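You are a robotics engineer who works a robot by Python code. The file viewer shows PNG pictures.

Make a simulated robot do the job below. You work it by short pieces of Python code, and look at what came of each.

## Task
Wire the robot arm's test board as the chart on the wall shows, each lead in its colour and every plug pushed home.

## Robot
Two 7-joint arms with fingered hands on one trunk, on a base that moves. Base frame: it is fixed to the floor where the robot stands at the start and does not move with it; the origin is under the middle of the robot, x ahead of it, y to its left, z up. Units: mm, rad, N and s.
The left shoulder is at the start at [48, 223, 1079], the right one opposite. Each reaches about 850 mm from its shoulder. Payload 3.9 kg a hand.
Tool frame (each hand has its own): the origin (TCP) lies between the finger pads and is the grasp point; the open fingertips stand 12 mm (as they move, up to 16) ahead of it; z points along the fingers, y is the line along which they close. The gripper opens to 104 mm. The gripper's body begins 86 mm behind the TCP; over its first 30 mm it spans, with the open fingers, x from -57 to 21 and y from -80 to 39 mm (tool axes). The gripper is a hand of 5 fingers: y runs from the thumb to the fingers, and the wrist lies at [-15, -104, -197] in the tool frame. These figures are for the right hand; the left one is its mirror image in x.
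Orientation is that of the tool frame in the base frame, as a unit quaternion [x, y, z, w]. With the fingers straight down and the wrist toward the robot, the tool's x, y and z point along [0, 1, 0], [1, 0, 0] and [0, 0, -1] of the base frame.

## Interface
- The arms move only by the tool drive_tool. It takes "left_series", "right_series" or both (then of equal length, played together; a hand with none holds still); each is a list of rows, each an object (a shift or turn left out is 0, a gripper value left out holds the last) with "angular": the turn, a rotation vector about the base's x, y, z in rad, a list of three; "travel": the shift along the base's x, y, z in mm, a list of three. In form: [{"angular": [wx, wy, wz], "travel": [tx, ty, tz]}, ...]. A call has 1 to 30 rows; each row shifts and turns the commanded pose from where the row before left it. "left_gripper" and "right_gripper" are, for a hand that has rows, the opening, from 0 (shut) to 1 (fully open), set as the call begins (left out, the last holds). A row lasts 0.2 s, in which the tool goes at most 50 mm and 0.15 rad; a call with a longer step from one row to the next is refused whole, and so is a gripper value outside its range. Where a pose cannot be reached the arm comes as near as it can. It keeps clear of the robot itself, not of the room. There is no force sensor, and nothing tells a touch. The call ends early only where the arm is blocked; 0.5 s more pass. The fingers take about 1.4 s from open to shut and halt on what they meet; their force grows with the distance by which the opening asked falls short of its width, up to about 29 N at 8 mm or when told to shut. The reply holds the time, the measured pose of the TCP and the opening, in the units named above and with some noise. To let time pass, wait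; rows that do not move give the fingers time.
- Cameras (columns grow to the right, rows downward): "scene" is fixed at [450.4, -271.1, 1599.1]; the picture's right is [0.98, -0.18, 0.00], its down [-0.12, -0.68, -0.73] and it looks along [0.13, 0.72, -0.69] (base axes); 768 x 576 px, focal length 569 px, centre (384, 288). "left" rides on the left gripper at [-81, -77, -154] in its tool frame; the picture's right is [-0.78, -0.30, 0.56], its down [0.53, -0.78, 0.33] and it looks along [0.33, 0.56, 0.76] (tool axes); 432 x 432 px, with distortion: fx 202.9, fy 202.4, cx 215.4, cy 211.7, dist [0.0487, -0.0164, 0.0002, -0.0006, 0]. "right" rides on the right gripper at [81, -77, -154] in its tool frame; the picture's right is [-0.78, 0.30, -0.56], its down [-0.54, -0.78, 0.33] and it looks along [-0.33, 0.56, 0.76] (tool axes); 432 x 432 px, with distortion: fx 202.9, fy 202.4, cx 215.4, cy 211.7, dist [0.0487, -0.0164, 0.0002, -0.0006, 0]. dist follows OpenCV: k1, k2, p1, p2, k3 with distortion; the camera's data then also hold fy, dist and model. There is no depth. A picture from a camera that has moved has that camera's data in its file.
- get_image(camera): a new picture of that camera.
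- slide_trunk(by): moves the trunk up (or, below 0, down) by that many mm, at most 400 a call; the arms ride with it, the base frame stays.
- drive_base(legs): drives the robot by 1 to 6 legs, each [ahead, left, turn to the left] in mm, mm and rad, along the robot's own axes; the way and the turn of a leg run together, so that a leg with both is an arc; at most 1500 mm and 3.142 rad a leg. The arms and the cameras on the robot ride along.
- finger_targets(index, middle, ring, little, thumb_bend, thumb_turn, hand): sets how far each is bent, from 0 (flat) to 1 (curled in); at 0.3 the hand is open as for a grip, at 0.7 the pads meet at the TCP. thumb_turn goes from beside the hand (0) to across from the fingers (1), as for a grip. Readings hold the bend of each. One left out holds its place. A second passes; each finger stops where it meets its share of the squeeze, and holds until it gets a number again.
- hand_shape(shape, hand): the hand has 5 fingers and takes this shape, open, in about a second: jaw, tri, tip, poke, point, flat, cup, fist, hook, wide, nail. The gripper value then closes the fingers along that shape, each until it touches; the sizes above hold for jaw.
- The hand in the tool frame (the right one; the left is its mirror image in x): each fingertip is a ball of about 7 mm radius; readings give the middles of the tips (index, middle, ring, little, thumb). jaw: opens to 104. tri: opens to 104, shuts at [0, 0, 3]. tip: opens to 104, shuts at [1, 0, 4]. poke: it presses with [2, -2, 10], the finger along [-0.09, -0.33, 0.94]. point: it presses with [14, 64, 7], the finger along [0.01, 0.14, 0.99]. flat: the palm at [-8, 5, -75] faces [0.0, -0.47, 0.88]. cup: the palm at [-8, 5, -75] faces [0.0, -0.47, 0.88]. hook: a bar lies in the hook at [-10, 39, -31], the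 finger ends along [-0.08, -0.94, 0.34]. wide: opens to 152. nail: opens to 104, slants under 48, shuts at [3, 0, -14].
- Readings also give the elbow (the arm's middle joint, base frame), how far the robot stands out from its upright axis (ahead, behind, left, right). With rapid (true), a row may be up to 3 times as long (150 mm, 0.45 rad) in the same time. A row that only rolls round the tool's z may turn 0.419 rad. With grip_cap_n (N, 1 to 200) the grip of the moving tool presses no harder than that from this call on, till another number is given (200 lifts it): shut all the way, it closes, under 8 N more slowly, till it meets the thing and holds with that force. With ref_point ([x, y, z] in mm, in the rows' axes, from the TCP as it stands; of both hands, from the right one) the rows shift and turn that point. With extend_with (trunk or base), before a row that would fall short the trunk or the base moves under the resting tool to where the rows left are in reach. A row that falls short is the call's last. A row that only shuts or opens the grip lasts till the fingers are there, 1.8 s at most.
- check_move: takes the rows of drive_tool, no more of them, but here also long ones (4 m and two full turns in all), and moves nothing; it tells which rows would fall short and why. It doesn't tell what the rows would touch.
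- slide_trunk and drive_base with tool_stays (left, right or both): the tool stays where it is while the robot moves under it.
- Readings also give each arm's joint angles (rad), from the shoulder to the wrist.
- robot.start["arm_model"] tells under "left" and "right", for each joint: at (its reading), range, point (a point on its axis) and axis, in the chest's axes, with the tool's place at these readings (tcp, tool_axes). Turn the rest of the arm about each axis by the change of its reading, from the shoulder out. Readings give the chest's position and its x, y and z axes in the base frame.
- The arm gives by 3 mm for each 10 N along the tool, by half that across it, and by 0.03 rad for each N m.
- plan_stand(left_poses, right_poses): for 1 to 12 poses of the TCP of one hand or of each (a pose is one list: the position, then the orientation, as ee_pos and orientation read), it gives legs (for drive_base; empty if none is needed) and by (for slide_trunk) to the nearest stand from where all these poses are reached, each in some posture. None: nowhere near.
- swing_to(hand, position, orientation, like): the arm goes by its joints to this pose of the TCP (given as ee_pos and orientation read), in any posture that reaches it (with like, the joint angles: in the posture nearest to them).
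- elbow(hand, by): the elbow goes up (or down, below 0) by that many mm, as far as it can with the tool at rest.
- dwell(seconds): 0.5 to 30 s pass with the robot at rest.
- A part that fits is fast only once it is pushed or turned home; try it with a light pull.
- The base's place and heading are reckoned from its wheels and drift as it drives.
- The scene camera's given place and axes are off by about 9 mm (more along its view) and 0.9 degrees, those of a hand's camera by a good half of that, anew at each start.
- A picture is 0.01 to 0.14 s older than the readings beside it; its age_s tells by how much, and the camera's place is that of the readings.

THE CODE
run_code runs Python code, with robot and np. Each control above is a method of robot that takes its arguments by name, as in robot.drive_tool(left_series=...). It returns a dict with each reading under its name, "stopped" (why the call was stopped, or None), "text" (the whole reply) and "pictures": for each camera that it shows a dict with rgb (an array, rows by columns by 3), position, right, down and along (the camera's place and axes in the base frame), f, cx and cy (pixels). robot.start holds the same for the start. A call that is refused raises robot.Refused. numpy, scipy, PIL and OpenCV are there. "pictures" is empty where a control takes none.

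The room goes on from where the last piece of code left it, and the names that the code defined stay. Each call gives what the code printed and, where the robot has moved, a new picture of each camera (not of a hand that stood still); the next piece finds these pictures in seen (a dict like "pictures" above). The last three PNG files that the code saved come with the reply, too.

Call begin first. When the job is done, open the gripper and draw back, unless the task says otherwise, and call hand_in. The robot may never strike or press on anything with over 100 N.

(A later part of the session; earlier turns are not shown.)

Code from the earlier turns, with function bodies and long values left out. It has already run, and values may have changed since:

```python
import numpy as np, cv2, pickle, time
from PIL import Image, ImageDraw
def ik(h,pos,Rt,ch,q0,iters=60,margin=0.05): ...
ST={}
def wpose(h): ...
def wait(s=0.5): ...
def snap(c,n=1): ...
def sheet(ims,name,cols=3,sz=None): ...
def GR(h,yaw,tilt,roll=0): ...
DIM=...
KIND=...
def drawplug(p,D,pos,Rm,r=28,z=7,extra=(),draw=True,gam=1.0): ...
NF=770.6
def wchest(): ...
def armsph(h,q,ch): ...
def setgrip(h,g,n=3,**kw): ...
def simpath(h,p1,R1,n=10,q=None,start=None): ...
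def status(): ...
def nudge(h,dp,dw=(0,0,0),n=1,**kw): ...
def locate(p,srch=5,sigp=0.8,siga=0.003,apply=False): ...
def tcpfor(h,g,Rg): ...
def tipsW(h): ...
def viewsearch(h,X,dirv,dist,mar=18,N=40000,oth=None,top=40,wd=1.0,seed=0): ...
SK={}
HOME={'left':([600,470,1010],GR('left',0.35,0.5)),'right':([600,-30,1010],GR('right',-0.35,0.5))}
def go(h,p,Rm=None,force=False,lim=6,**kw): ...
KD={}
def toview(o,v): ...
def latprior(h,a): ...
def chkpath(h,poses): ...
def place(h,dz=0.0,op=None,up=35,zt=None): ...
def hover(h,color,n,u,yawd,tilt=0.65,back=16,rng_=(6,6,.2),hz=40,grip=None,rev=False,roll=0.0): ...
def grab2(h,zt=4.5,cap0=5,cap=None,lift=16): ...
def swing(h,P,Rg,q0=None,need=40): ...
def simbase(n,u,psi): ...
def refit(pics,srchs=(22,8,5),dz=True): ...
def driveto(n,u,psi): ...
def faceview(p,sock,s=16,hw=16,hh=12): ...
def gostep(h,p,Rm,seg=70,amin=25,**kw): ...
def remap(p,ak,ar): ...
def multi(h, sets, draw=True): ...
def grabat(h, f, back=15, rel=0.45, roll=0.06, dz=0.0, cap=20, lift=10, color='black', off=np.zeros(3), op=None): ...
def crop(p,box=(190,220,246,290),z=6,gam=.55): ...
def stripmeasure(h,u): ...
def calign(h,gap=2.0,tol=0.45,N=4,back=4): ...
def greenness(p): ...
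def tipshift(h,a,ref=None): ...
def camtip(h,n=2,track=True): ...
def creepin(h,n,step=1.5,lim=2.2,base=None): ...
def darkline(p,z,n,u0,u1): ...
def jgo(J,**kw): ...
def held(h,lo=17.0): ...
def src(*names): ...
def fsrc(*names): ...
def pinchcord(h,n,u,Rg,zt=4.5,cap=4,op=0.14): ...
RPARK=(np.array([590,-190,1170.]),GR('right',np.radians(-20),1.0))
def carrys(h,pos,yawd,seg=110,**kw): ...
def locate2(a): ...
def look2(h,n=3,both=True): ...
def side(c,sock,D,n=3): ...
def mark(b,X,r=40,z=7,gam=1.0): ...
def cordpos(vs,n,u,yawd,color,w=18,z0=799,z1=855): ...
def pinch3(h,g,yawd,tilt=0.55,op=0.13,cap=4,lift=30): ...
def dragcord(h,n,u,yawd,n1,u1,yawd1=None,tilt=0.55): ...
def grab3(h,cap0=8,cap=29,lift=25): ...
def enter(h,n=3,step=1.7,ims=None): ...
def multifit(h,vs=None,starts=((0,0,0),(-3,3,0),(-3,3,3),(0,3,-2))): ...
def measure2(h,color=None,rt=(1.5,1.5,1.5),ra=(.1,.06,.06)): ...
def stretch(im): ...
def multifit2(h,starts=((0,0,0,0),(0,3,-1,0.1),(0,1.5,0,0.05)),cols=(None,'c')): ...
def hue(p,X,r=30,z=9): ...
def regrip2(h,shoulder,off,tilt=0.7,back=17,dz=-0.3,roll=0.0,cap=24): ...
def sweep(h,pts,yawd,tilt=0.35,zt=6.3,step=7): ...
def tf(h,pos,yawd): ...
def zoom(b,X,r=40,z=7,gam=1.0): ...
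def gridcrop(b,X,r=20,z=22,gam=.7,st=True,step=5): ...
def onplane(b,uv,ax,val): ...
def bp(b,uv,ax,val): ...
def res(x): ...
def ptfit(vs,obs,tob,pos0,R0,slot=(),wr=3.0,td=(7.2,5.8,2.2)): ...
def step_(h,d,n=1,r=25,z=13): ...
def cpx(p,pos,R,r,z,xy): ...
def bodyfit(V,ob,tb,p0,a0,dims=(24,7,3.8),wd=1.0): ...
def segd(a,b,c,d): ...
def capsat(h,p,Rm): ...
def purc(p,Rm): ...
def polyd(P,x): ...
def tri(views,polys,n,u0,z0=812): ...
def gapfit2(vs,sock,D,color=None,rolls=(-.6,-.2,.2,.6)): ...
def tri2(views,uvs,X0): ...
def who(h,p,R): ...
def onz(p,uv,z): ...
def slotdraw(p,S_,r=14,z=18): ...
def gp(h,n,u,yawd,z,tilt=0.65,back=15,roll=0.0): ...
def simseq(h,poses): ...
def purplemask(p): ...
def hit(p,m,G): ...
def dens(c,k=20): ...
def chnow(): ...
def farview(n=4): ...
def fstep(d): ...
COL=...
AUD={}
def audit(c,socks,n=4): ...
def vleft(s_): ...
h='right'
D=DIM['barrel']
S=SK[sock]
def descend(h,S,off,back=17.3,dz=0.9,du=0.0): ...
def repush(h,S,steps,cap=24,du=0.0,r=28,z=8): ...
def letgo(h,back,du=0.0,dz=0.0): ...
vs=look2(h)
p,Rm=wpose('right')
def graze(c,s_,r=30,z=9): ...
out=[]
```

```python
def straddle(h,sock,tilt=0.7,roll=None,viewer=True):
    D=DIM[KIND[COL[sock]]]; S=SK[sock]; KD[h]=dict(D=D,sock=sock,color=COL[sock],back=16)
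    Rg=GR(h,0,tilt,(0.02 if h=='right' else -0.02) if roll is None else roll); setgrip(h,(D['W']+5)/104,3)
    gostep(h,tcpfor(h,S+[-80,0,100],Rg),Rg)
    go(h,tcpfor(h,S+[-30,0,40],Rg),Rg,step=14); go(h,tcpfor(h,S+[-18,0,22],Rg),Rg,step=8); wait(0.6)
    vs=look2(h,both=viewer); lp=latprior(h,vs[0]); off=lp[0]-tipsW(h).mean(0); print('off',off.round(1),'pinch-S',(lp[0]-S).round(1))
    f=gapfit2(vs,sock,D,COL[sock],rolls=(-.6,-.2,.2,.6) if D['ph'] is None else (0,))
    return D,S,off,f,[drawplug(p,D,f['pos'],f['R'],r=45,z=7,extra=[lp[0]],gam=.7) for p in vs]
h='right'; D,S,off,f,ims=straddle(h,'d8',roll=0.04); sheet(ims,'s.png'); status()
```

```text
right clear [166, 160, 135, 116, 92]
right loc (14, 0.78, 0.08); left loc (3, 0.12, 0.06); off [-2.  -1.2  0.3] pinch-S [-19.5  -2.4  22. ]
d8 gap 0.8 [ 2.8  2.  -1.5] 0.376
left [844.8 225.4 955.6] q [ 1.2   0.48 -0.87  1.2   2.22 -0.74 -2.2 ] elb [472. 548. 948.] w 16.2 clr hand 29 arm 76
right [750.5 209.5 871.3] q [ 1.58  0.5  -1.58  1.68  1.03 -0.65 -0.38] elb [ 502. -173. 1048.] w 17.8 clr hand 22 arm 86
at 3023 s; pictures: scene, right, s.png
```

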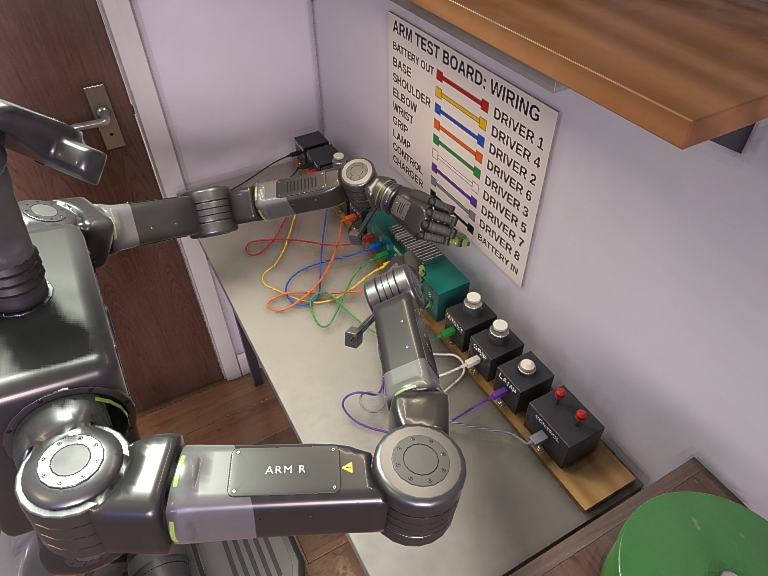

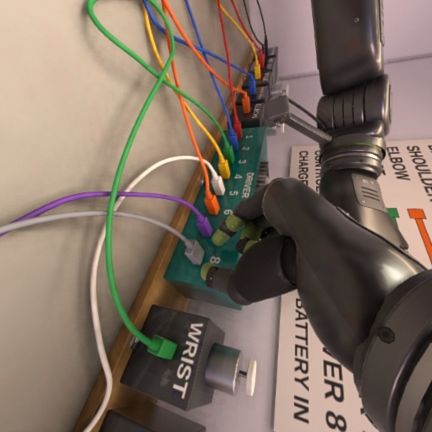

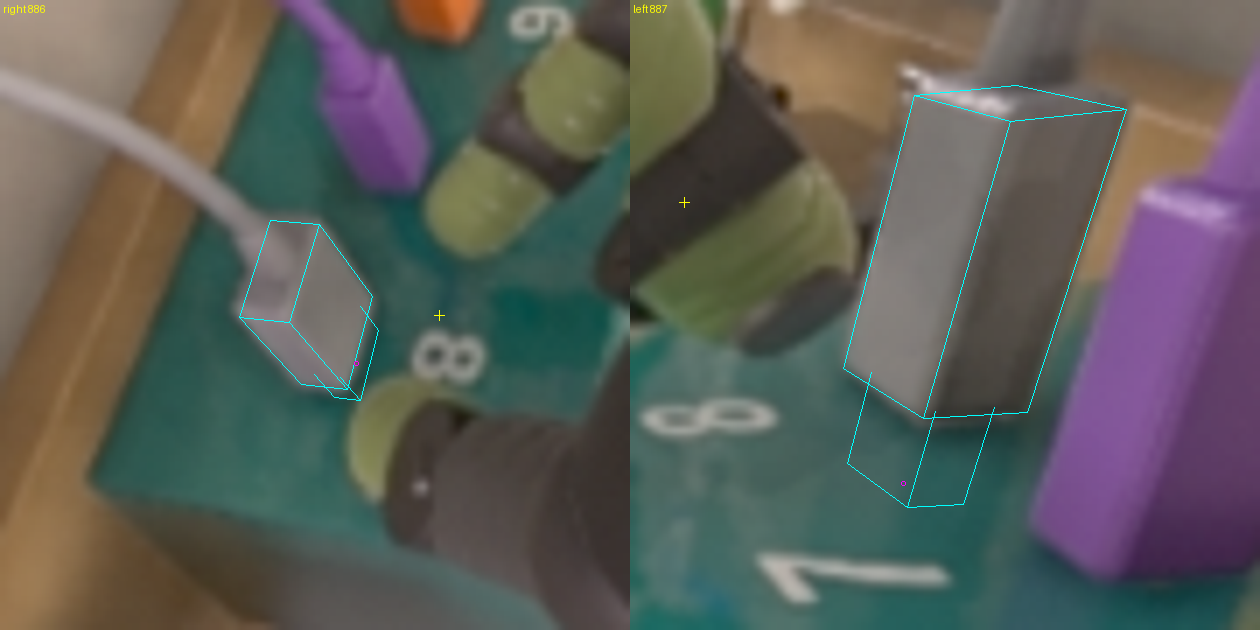

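```python
print(ST[h+'_fingertips'][0],ST[h+'_fingertips'][4])
if ST[h+'_fingertips'][0][1]-ST[h+'_fingertips'][4][1]<33.5: setgrip(h,21.5/104,4); print(ST[h+'_fingertips'][0],ST[h+'_fingertips'][4],ST[h+'_width'])
vs,lp=descend(h,S,off,back=17,dz=-0.4,du=-0.7)
sheet([gridcrop(vs[0],S-[15,0,0],r=50,z=6),gridcrop(vs[1],S-[10,0,0],r=50,z=6)],'s.png')
```

```text
[0.1, 15.8, 4.9] [0.0, -18.1, 3.2]
right loc (10, 0.6, 0.04); left loc (3, 0.23, 0.03); pinch-S [-16.9  -1.   -0.1] tips [[-17.0, 16.0, 0.8], [-18.2, -17.9, 0.8]]
at 3025 s; pictures: scene, right, s.png
```

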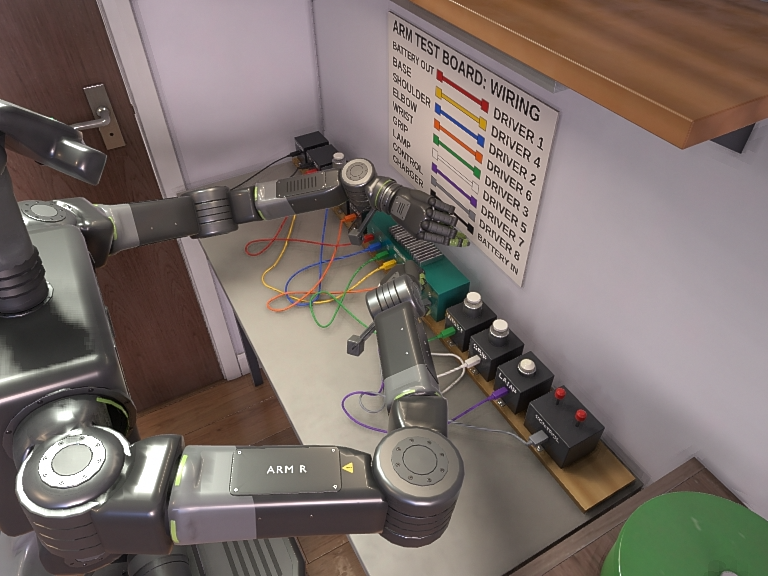

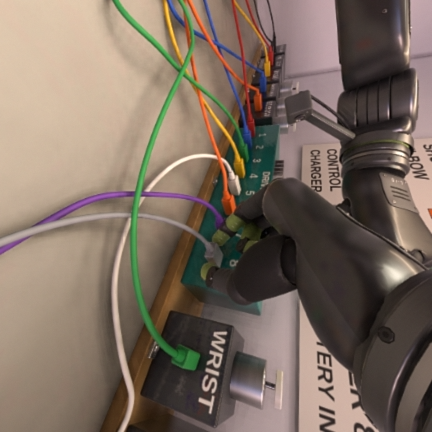

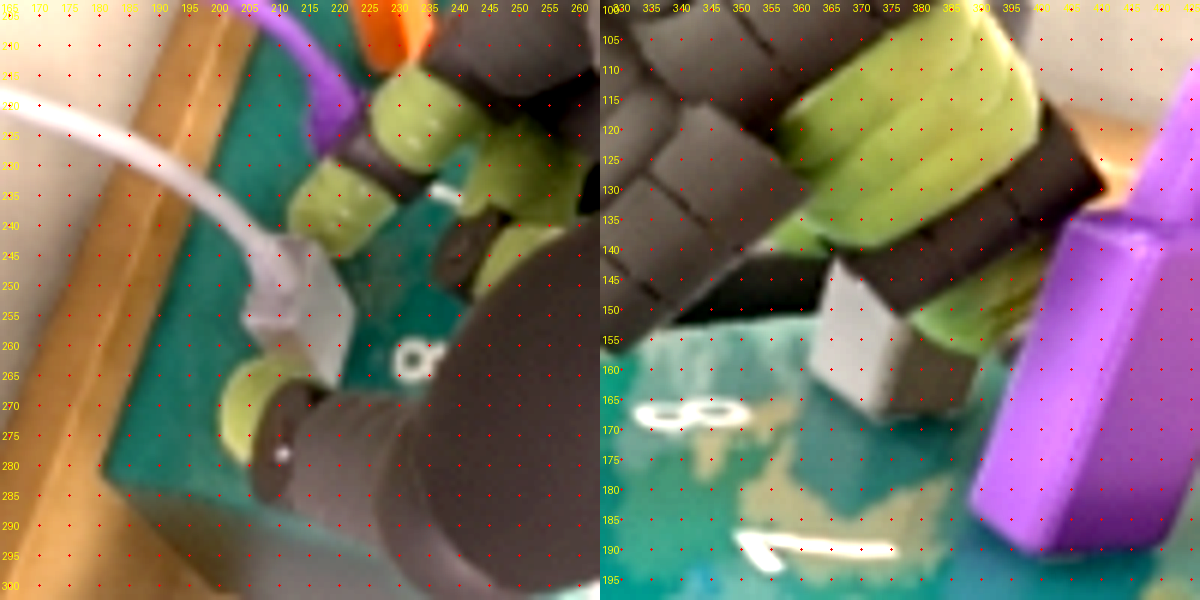

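```python
nudge(h,[0,0.6,0])
out=repush(h,S,[2,2,1.5],du=-0.8,cap=24,r=26,z=9); sheet(out,'s.png')
```

```text
[755.2 210.8 845.5] [0.8, 11.7, 4.4] [-0.1, -12.9, 2.9]
[755.6 210.4 845.7] [0.8, 11.7, 4.4] [-0.1, -12.9, 2.9]
[754.9 211.6 846.7] [0.7, 11.3, 2.9] [1.3, -11.8, 3.1]
[755.8 211.1 846.7] [0.7, 11.3, 2.9] [1.3, -11.8, 3.1]
at 3032 s; pictures: scene, right, s.png
```

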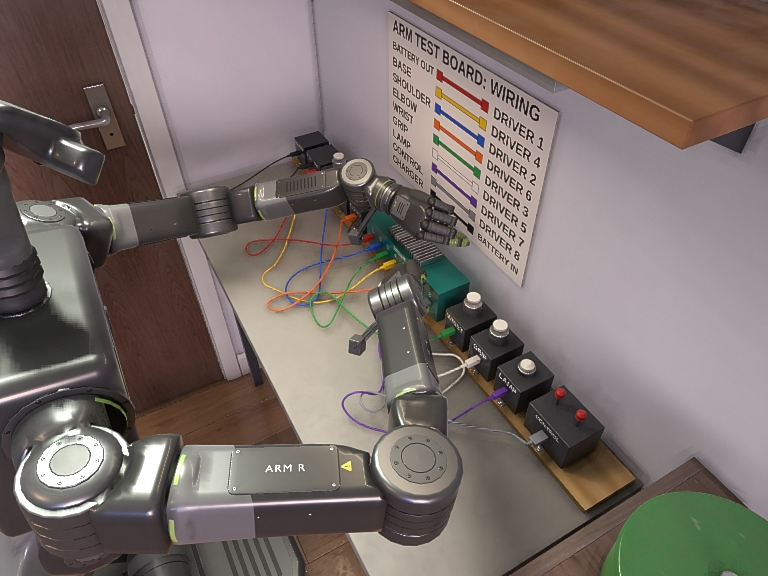

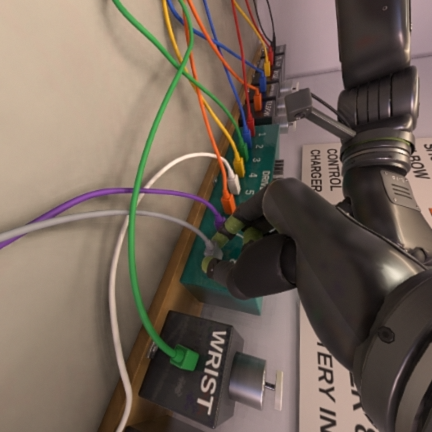

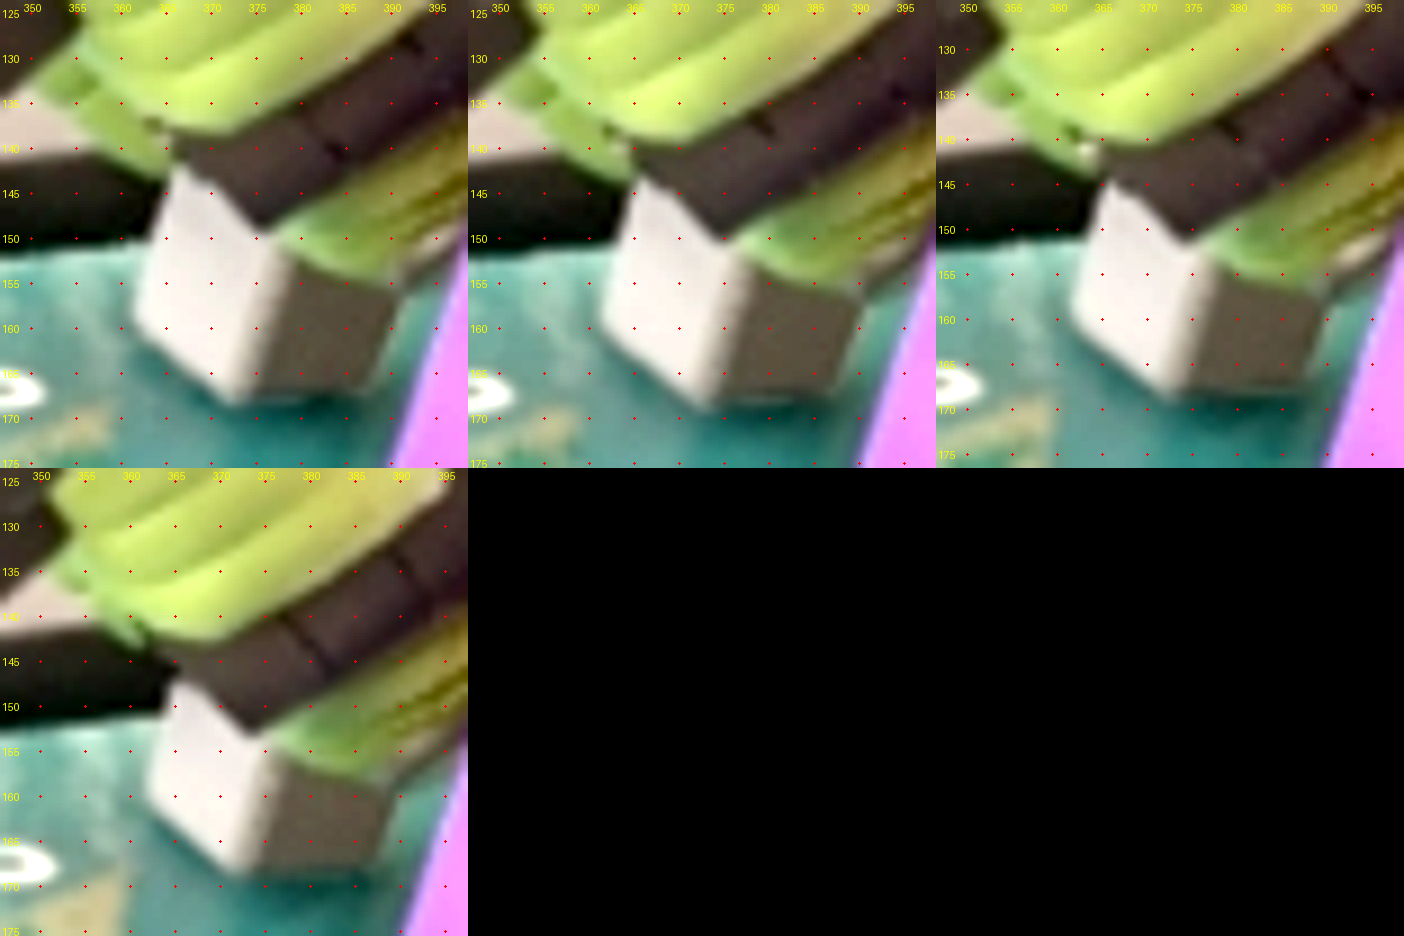

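```python
setgrip(h,0.0,2,grip_cap_n=28)
out=[]
for d in ([0.8,-1.0,-0.5],[1.7,-0.5,-0.3]):
    nudge(h,d); wait(0.5); b=snap('left',3); locate2(b); print(tipsW(h).mean(0).round(1),ST[h+'_fingertips'][0],ST[h+'_fingertips'][4]); out.append(gridcrop(b,S-[3,0,0],r=22,z=11))
nudge(h,[-6.5,3.0,0.7],n=2); setgrip(h,21/104,6); nudge(h,[-3,-0.7,16],n=3); nudge(h,[-14,0,20],n=2); wait(0.5)
b0=AUD['d8g'][1]; out.append(graze('left','d8',r=22,z=11)); out.append(gridcrop(b0,S-[3,0,0],r=22,z=11)); gapfit2([AUD['d8g'][1]],'d7',DIM['jack'],'purple')
sheet(out,'s.png')
```

```text
[756.1 210.5 845.9] [0.7, 11.3, 2.9] [1.3, -11.8, 3.1]
[756.4 210.4 845.9] [0.7, 11.3, 2.9] [1.3, -11.8, 3.1]
None d8 gap 0.2 [ 3.   2.9 -2.5] 0.438
d7 gap 0.8 [2.5 3.9 0.5] 0.668
at 3041 s; pictures: scene, right, s.png
```

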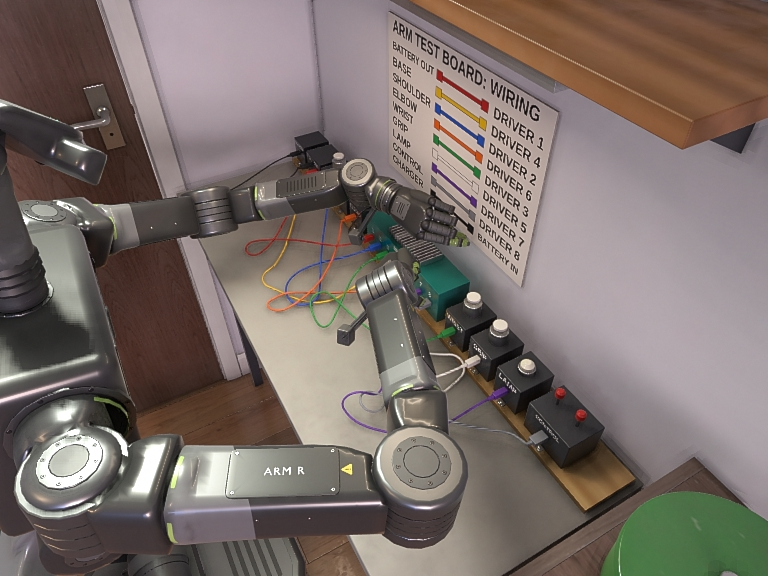

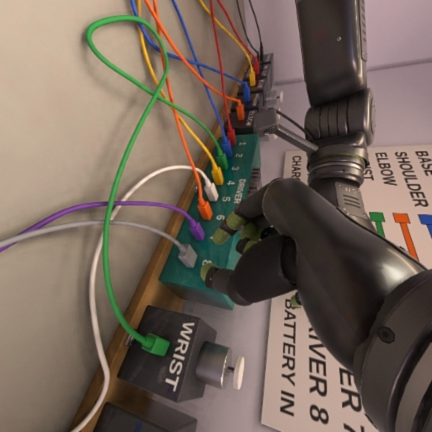

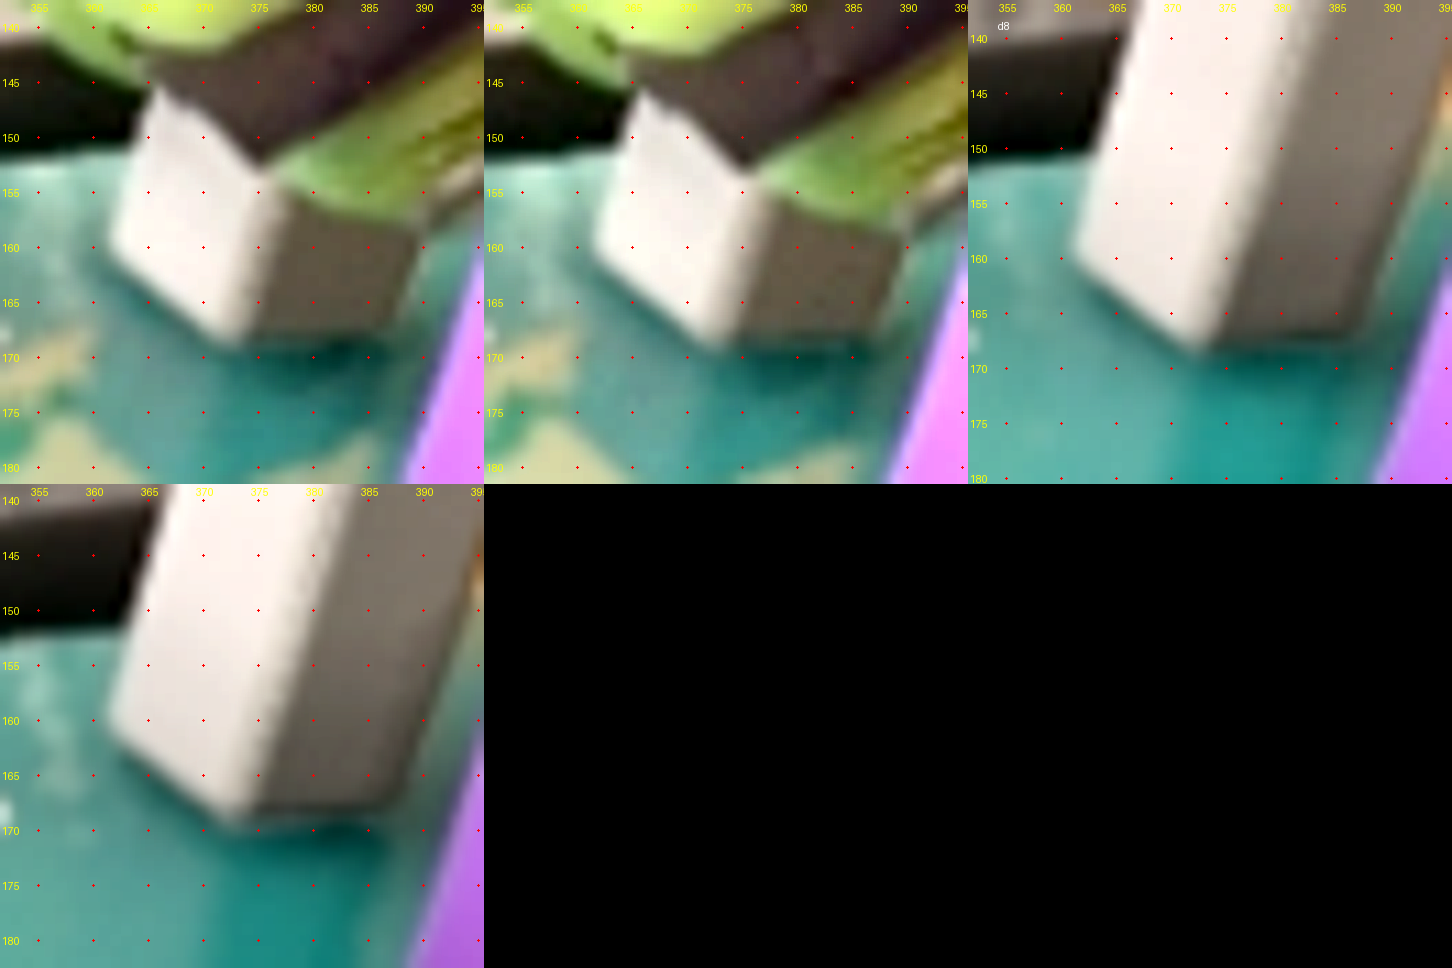

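```python
p,Rm=wpose('right'); go('right',p+[-70,-70,80],Rm); gostep('right',np.array([600,-80,1030.]),HOME['right'][1]); gostep('right',*RPARK)
q=None; st=None
for s_ in ('wrist','grip','lamp','control'):
    P=vleft(s_); s=simpath('left',*P,q=q,start=st); q=s['q']; st=P; print(s_,{k:(v if k!='q' else np.round(v,2).tolist()) for k,v in s.items()})
```

```text
right clear [138, 163, 168, 166]
right clear [168, 147, 127]
wrist {'hand': 30, 'tips': 20, 'arm': 75, 'pair': 368, 'err': 0.0, 'q': [1.25, 0.33, -0.96, 1.16, 2.15, -0.61, -2.14]}
grip {'hand': 28, 'tips': 20, 'arm': 79, 'pair': 318, 'err': 0.0, 'q': [1.29, 0.17, -1.02, 1.06, 2.1, -0.52, -2.12]}
lamp {'hand': 28, 'tips': 20, 'arm': 86, 'pair': 275, 'err': 0.001, 'q': [1.33, -0.03, -1.03, 0.87, 2.08, -0.48, -2.16]}
control {'hand': 28, 'tips': 20, 'arm': 95, 'pair': 231, 'err': 0.006, 'q': [1.52, -0.38, -1.36, 0.32, 2.84, -0.5, -2.64]}
at 3050 s; pictures: scene, right
```

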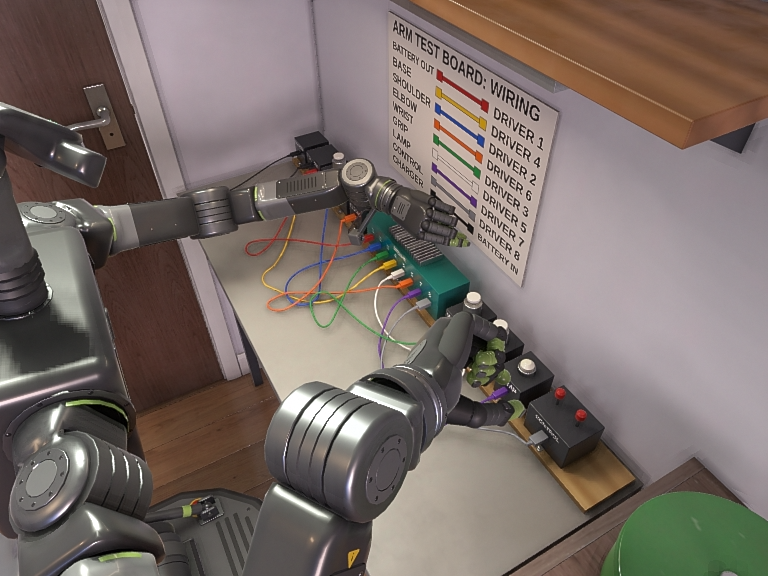

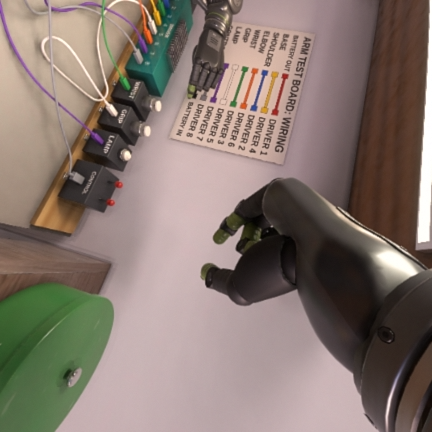

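```python
out=[]
for s_,du in (('wrist',0),('grip',0),('lamp',0),('control',45)):
    P=vleft(s_); go('left',P[0]+[-3,du,8],P[1]); out.append(graze('left',s_,r=22,z=11))
sheet(out,'s.png'); status()
```

```text
None wrist gap -0.9 [-2.3 -1.2  8.6] 0.647
None grip gap -0.4 [ 4.   2.2 -3.2] 0.544
None lamp gap 0.6 [ 5.3  2.7 -7. ] 0.596
None control gap -1.4 [ 2.9  4.7 -6.7] 0.392
left [842.9 -58.2 964. ] q [ 1.4  -0.18 -1.08  0.69  2.21 -0.44 -2.26] elb [510. 336. 996.] w 16.2 clr hand 31 arm 104
right [ 589.8 -190.  1170.3] q [ 2.08  1.58 -1.14  2.1   1.75 -1.16 -0.94] elb [ 216. -366. 1094.] w 21.7 clr hand 126 arm 295
at 3056 s; pictures: scene, left, s.png
```

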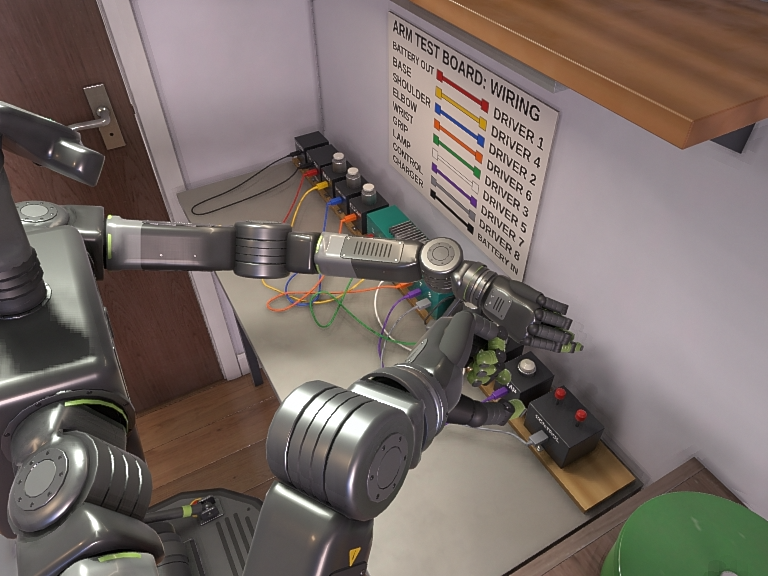

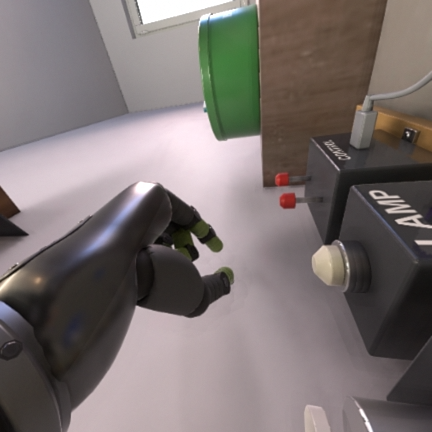

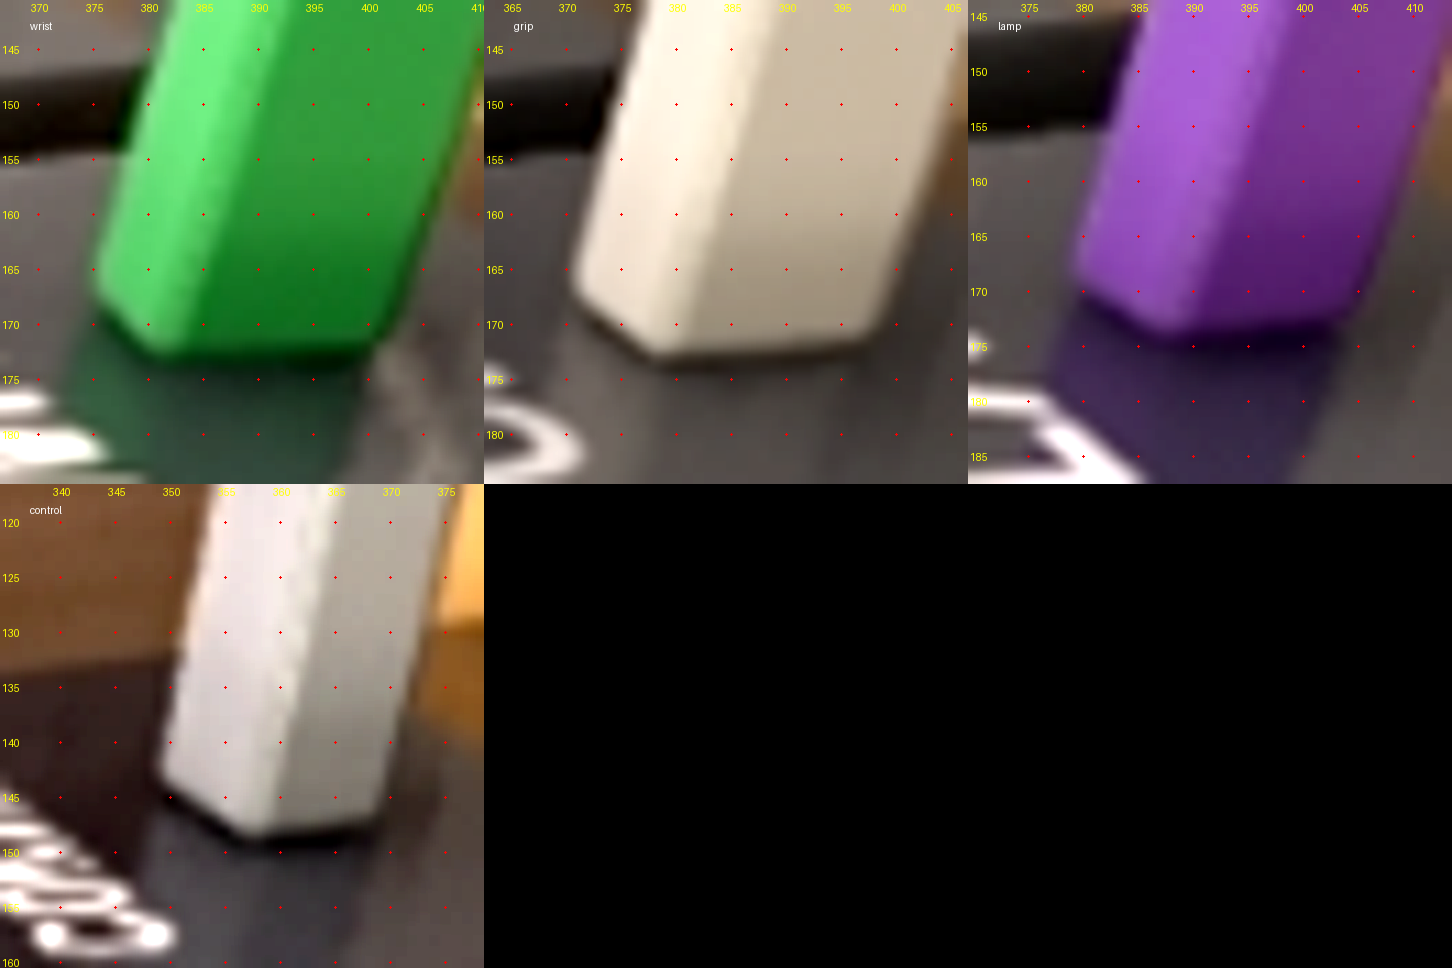

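```python
p,Rm=wpose('left'); go('left',p+[-60,120,35],Rm); go('left',p+[-130,330,55],Rm); gostep('left',*HOME['left'])
gostep('left',np.array([640,600,1010.]),HOME['left'][1])
gostep('right',np.array([600,-80,1030.]),HOME['right'][1]); gostep('right',np.array([620,20,1015.]),HOME['right'][1])
ch=wchest(); q,e=ik('left',tcpfor('left',SK['shoulder']+[-16,0,0],GR('left',0,0.7,-0.02)),GR('left',0,0.7,-0.02),ch,ST['left_joint angles']); C,r,_,_=armsph('left',q,ch)
vR=viewsearch('right',np.array([738,478,880.]),np.array([-0.3,-1,0.5]),140,mar=20,oth=(C,r)); print({k:a for k,a in vR.items() if k!='R'}); status()
```

```text
left clear [83, 73, 68, 65]
left clear [58, 57]
right clear [146, 168, 165]
right clear [163, 159]
{'p': array([802.7  , 502.063, 997.497]), 'dir': array([-0.3 , -0.87,  0.4 ]), 'dist': 148, 'ytr': array([ 0.5 ,  1.43, -0.06]), 'uv': (109, 113), 'cost': np.float64(1.2)}
left [ 641.3  600.3 1009.6] q [ 1.92  1.48 -1.48  1.76  1.93 -1.14 -1.12] elb [ 248.  734. 1101.] w 16.2 clr hand 145 arm 57
right [ 619.4   20.  1015.7] q [ 1.86  1.07 -1.36  2.19  1.44 -1.12 -0.16] elb [ 376. -313. 1121.] w 21.7 clr hand 159 arm 198
at 3075 s; pictures: scene, right, left
```

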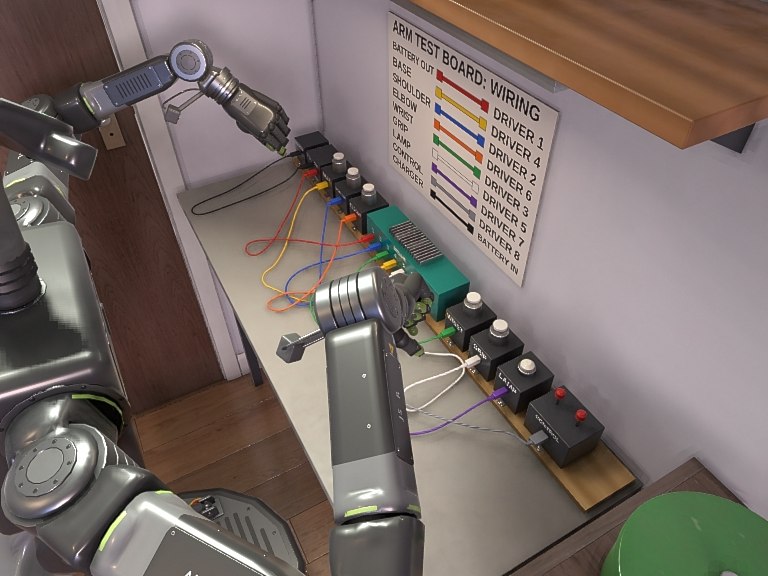

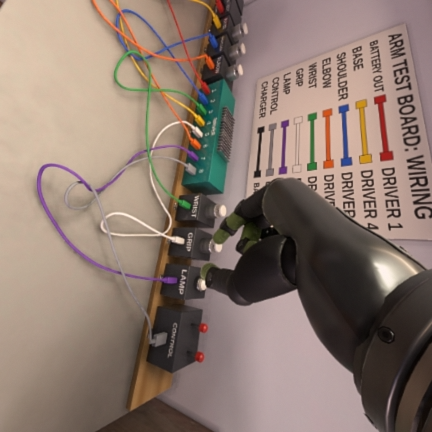

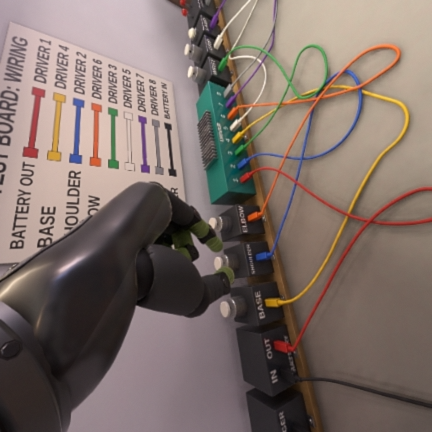

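```python
h='left'; D,S,off,f,ims=straddle(h,'shoulder',viewer=False)
toview('right',vR); wait(0.6); vs=look2(h); f=gapfit2(vs,'shoulder',D,'blue'); gapfit2(vs,'base',D,'yellow'); gapfit2(vs,'elbow',D,'orange')
sheet([ims[0],gridcrop(vs[1],S-[5,0,0],r=45,z=7)],'s.png'); status()
```

```text
left clear [54, 56]
left loc (8, 2.17, 0.04); off [-1.3 -0.9  0.1] pinch-S [-18.5  -2.1  20.7]
shoulder gap 1.7 [ 1.3 -0.9  7.4] 0.575
left loc (5, 3.39, 0.04); right loc (16, 2.58, 0.09); shoulder gap 0.5 [ 2.4 -0.1  2.2] 0.566
base gap 0.3 [  1.1   4.3 -13. ] 0.543
elbow gap 0.5 [-0.4 -0.5  3.7] 0.571
left [751.  591.8 871. ] q [ 1.58  1.22 -1.56  1.34  2.36 -0.87 -2.04] elb [ 331.  712. 1064.] w 16.2 clr hand 22 arm 70
right [803.5 503.  997.3] q [ 1.81 -0.28 -1.94  0.82  0.87  0.13 -0.5 ] elb [ 515.   71. 1106.] w 21.7 clr hand 68 arm 177
at 3087 s; pictures: scene, right, left, s.png
```

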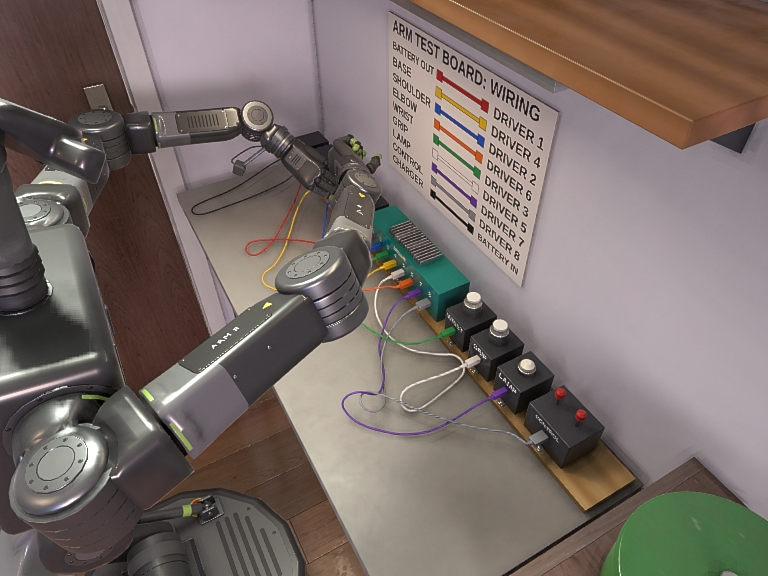

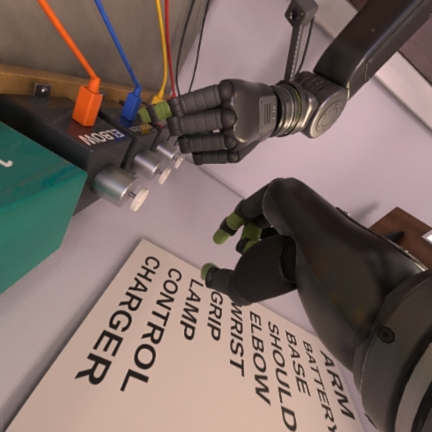

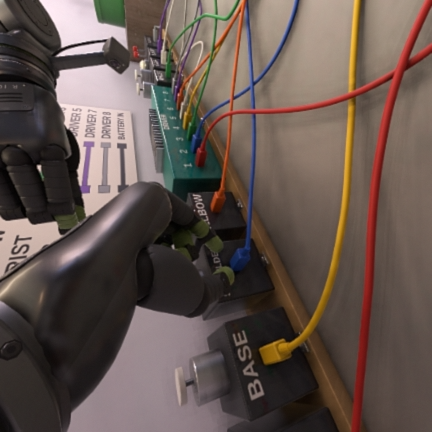

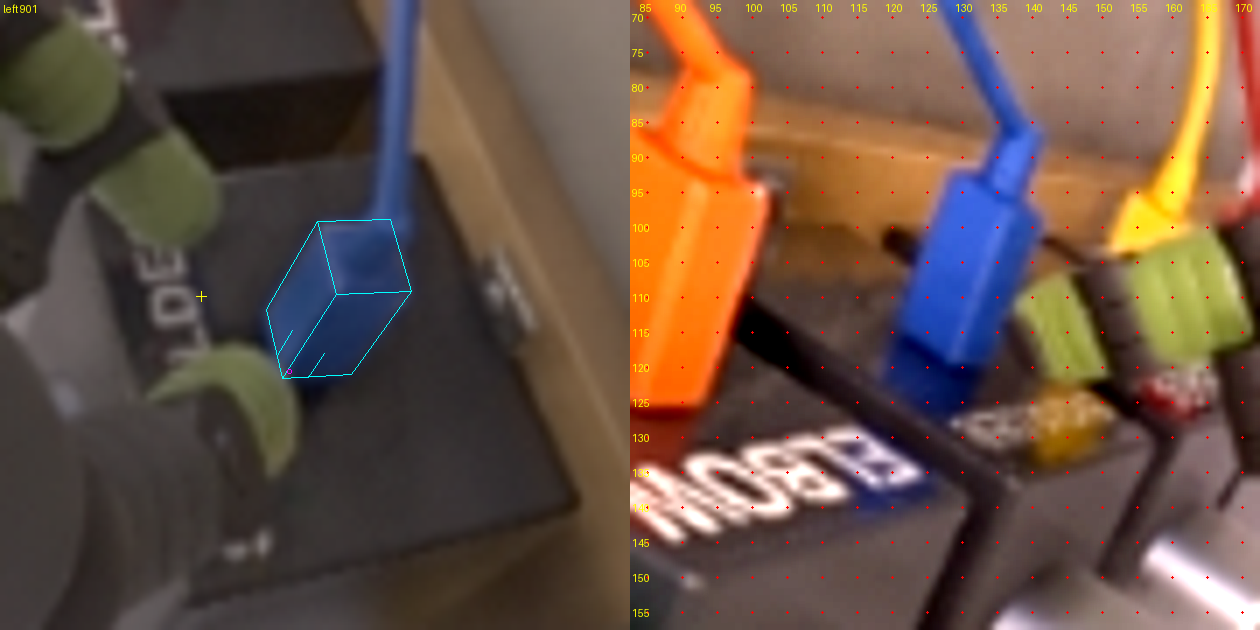

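```python
lp=latprior(h,vs[0]); off=lp[0]-tipsW(h).mean(0); print(off.round(1))
vs,lp=descend(h,S,off,back=17,dz=0.4)
e=(lp[0]-S); assert abs(e[1])<1.6 and abs(e[2])<2.5, e
out=repush(h,S,[2,2,2,1.5],du=0.6,cap=26,r=20,z=11); sheet(out,'s.png')
```

```text
[-0.7 -1.8 -1.4]
left loc (6, 2.13, 0.06); right loc (16, 2.68, 0.09); pinch-S [-16.6  -0.1   1.8] tips [[-16.6, -14.3, 0.8], [-17.3, 14.6, 1.2]]
[754.1 594.2 848.5] [-1.2, 8.8, 3.3] [0.4, -10.0, 2.7]
[754.5 594.5 848.5] [-1.2, 8.8, 3.3] [0.1, -10.0, 3.7]
[755.2 593.7 848. ] [-1.2, 8.8, 3.3] [0.1, -10.0, 3.7]
[755.7 594.8 848.7] [-1.2, 8.8, 3.3] [0.1, -10.0, 3.7]
[756.  595.5 847.6] [-1.2, 8.8, 3.3] [-1.5, -10.4, 3.1]
at 3097 s; pictures: scene, left, s.png
```

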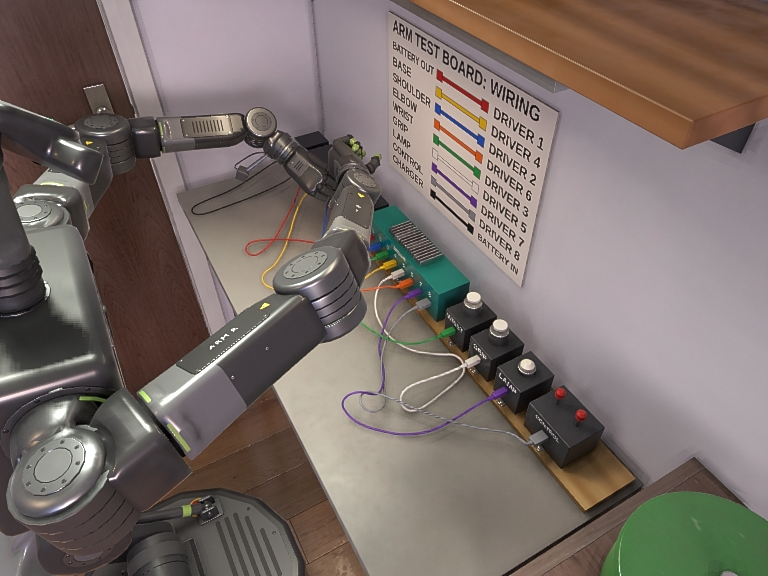

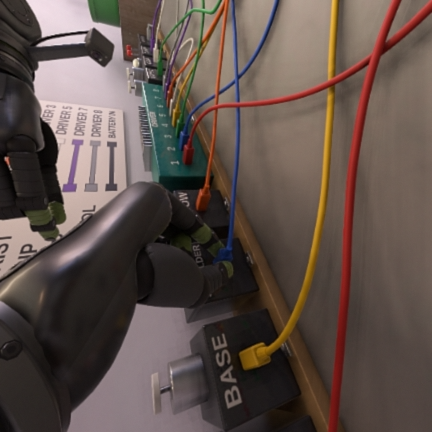

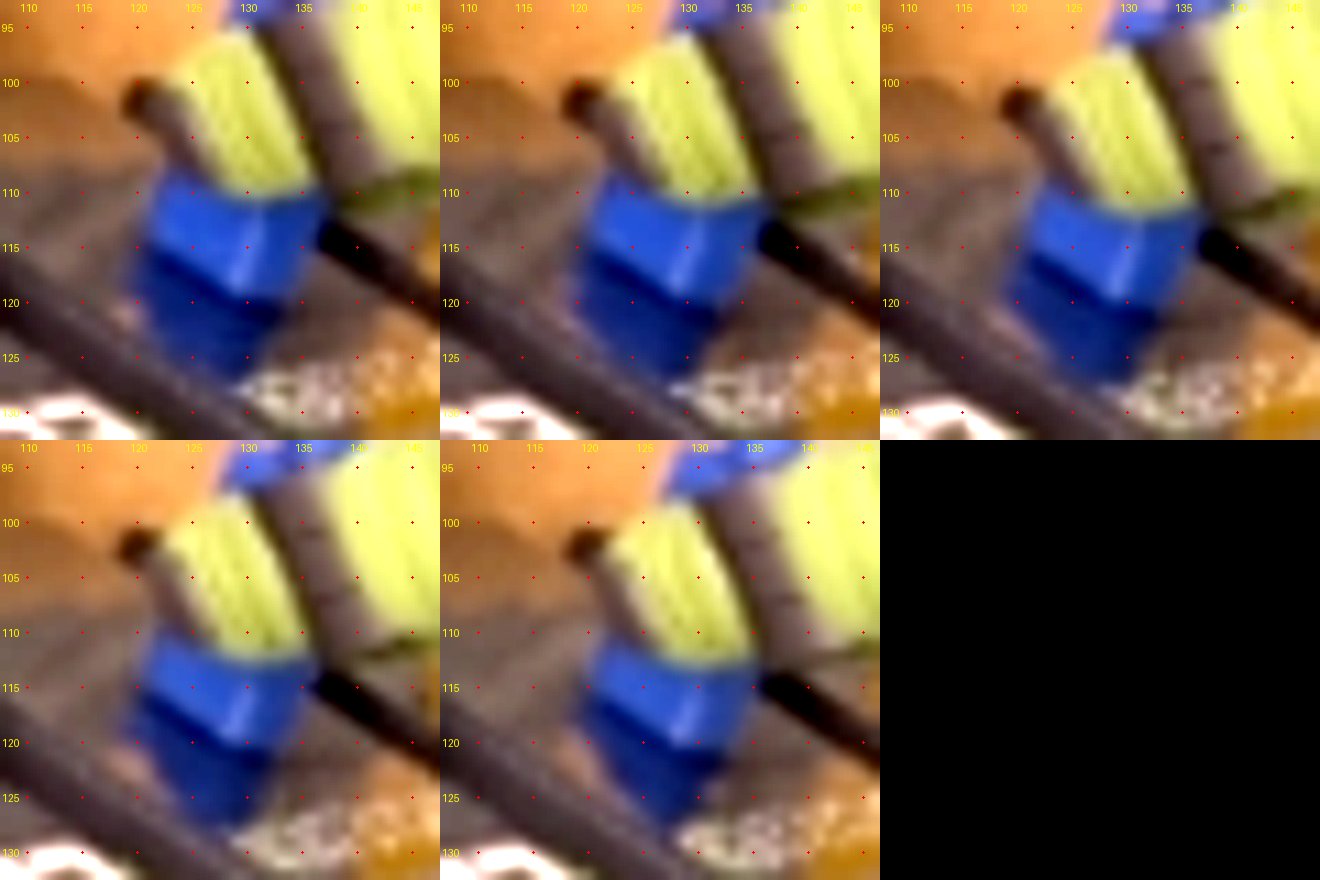

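```python
letgo(h,6.5,du=-2.2); vs=look2(h); gapfit2(vs,'shoulder',D,'blue')
sock='base'; S=SK[sock]; KD[h]=dict(D=D,sock=sock,color='yellow',back=16); Rg=GR(h,0,0.7,-0.02)
go(h,tcpfor(h,S+[-35,0,45],Rg),Rg,step=16); go(h,tcpfor(h,S+[-18,0,22],Rg),Rg,step=8); wait(0.6)
vs=look2(h); lp=latprior(h,vs[0]); off=lp[0]-tipsW(h).mean(0); print('off',off.round(1),'pinch-S',(lp[0]-S).round(1))
f=gapfit2(vs,sock,D,'yellow'); bB0=vs[1]
sheet([drawplug(vs[0],D,f['pos'],f['R'],r=45,z=7,extra=[lp[0]],gam=.7),gridcrop(vs[1],S-[5,0,0],r=21,z=15)],'s.png'); status()
```

```text
left loc (11, 1.1, 0.04); right loc (16, 1.48, 0.09); shoulder gap 1.0 [-1.8  2.7  7.8] 0.544
left loc (14, 1.7, 0.06); right loc (16, 1.49, 0.09); off [-1.1 -1.3  0.7] pinch-S [-18.8  -1.6  20.2]
base gap 1.4 [ 3.   2.1 -0.1] 0.566
left [750.9 665.5 869. ] q [ 1.52  1.2  -1.46  1.06  2.43 -1.08 -2.23] elb [ 338.  709. 1062.] w 14.6 clr hand 23 arm 72
right [802.5 503.3 997.4] q [ 1.8  -0.28 -1.95  0.81  0.87  0.13 -0.5 ] elb [ 513.   71. 1107.] w 21.7 clr hand 68 arm 177
at 3106 s; pictures: scene, left, s.png
```

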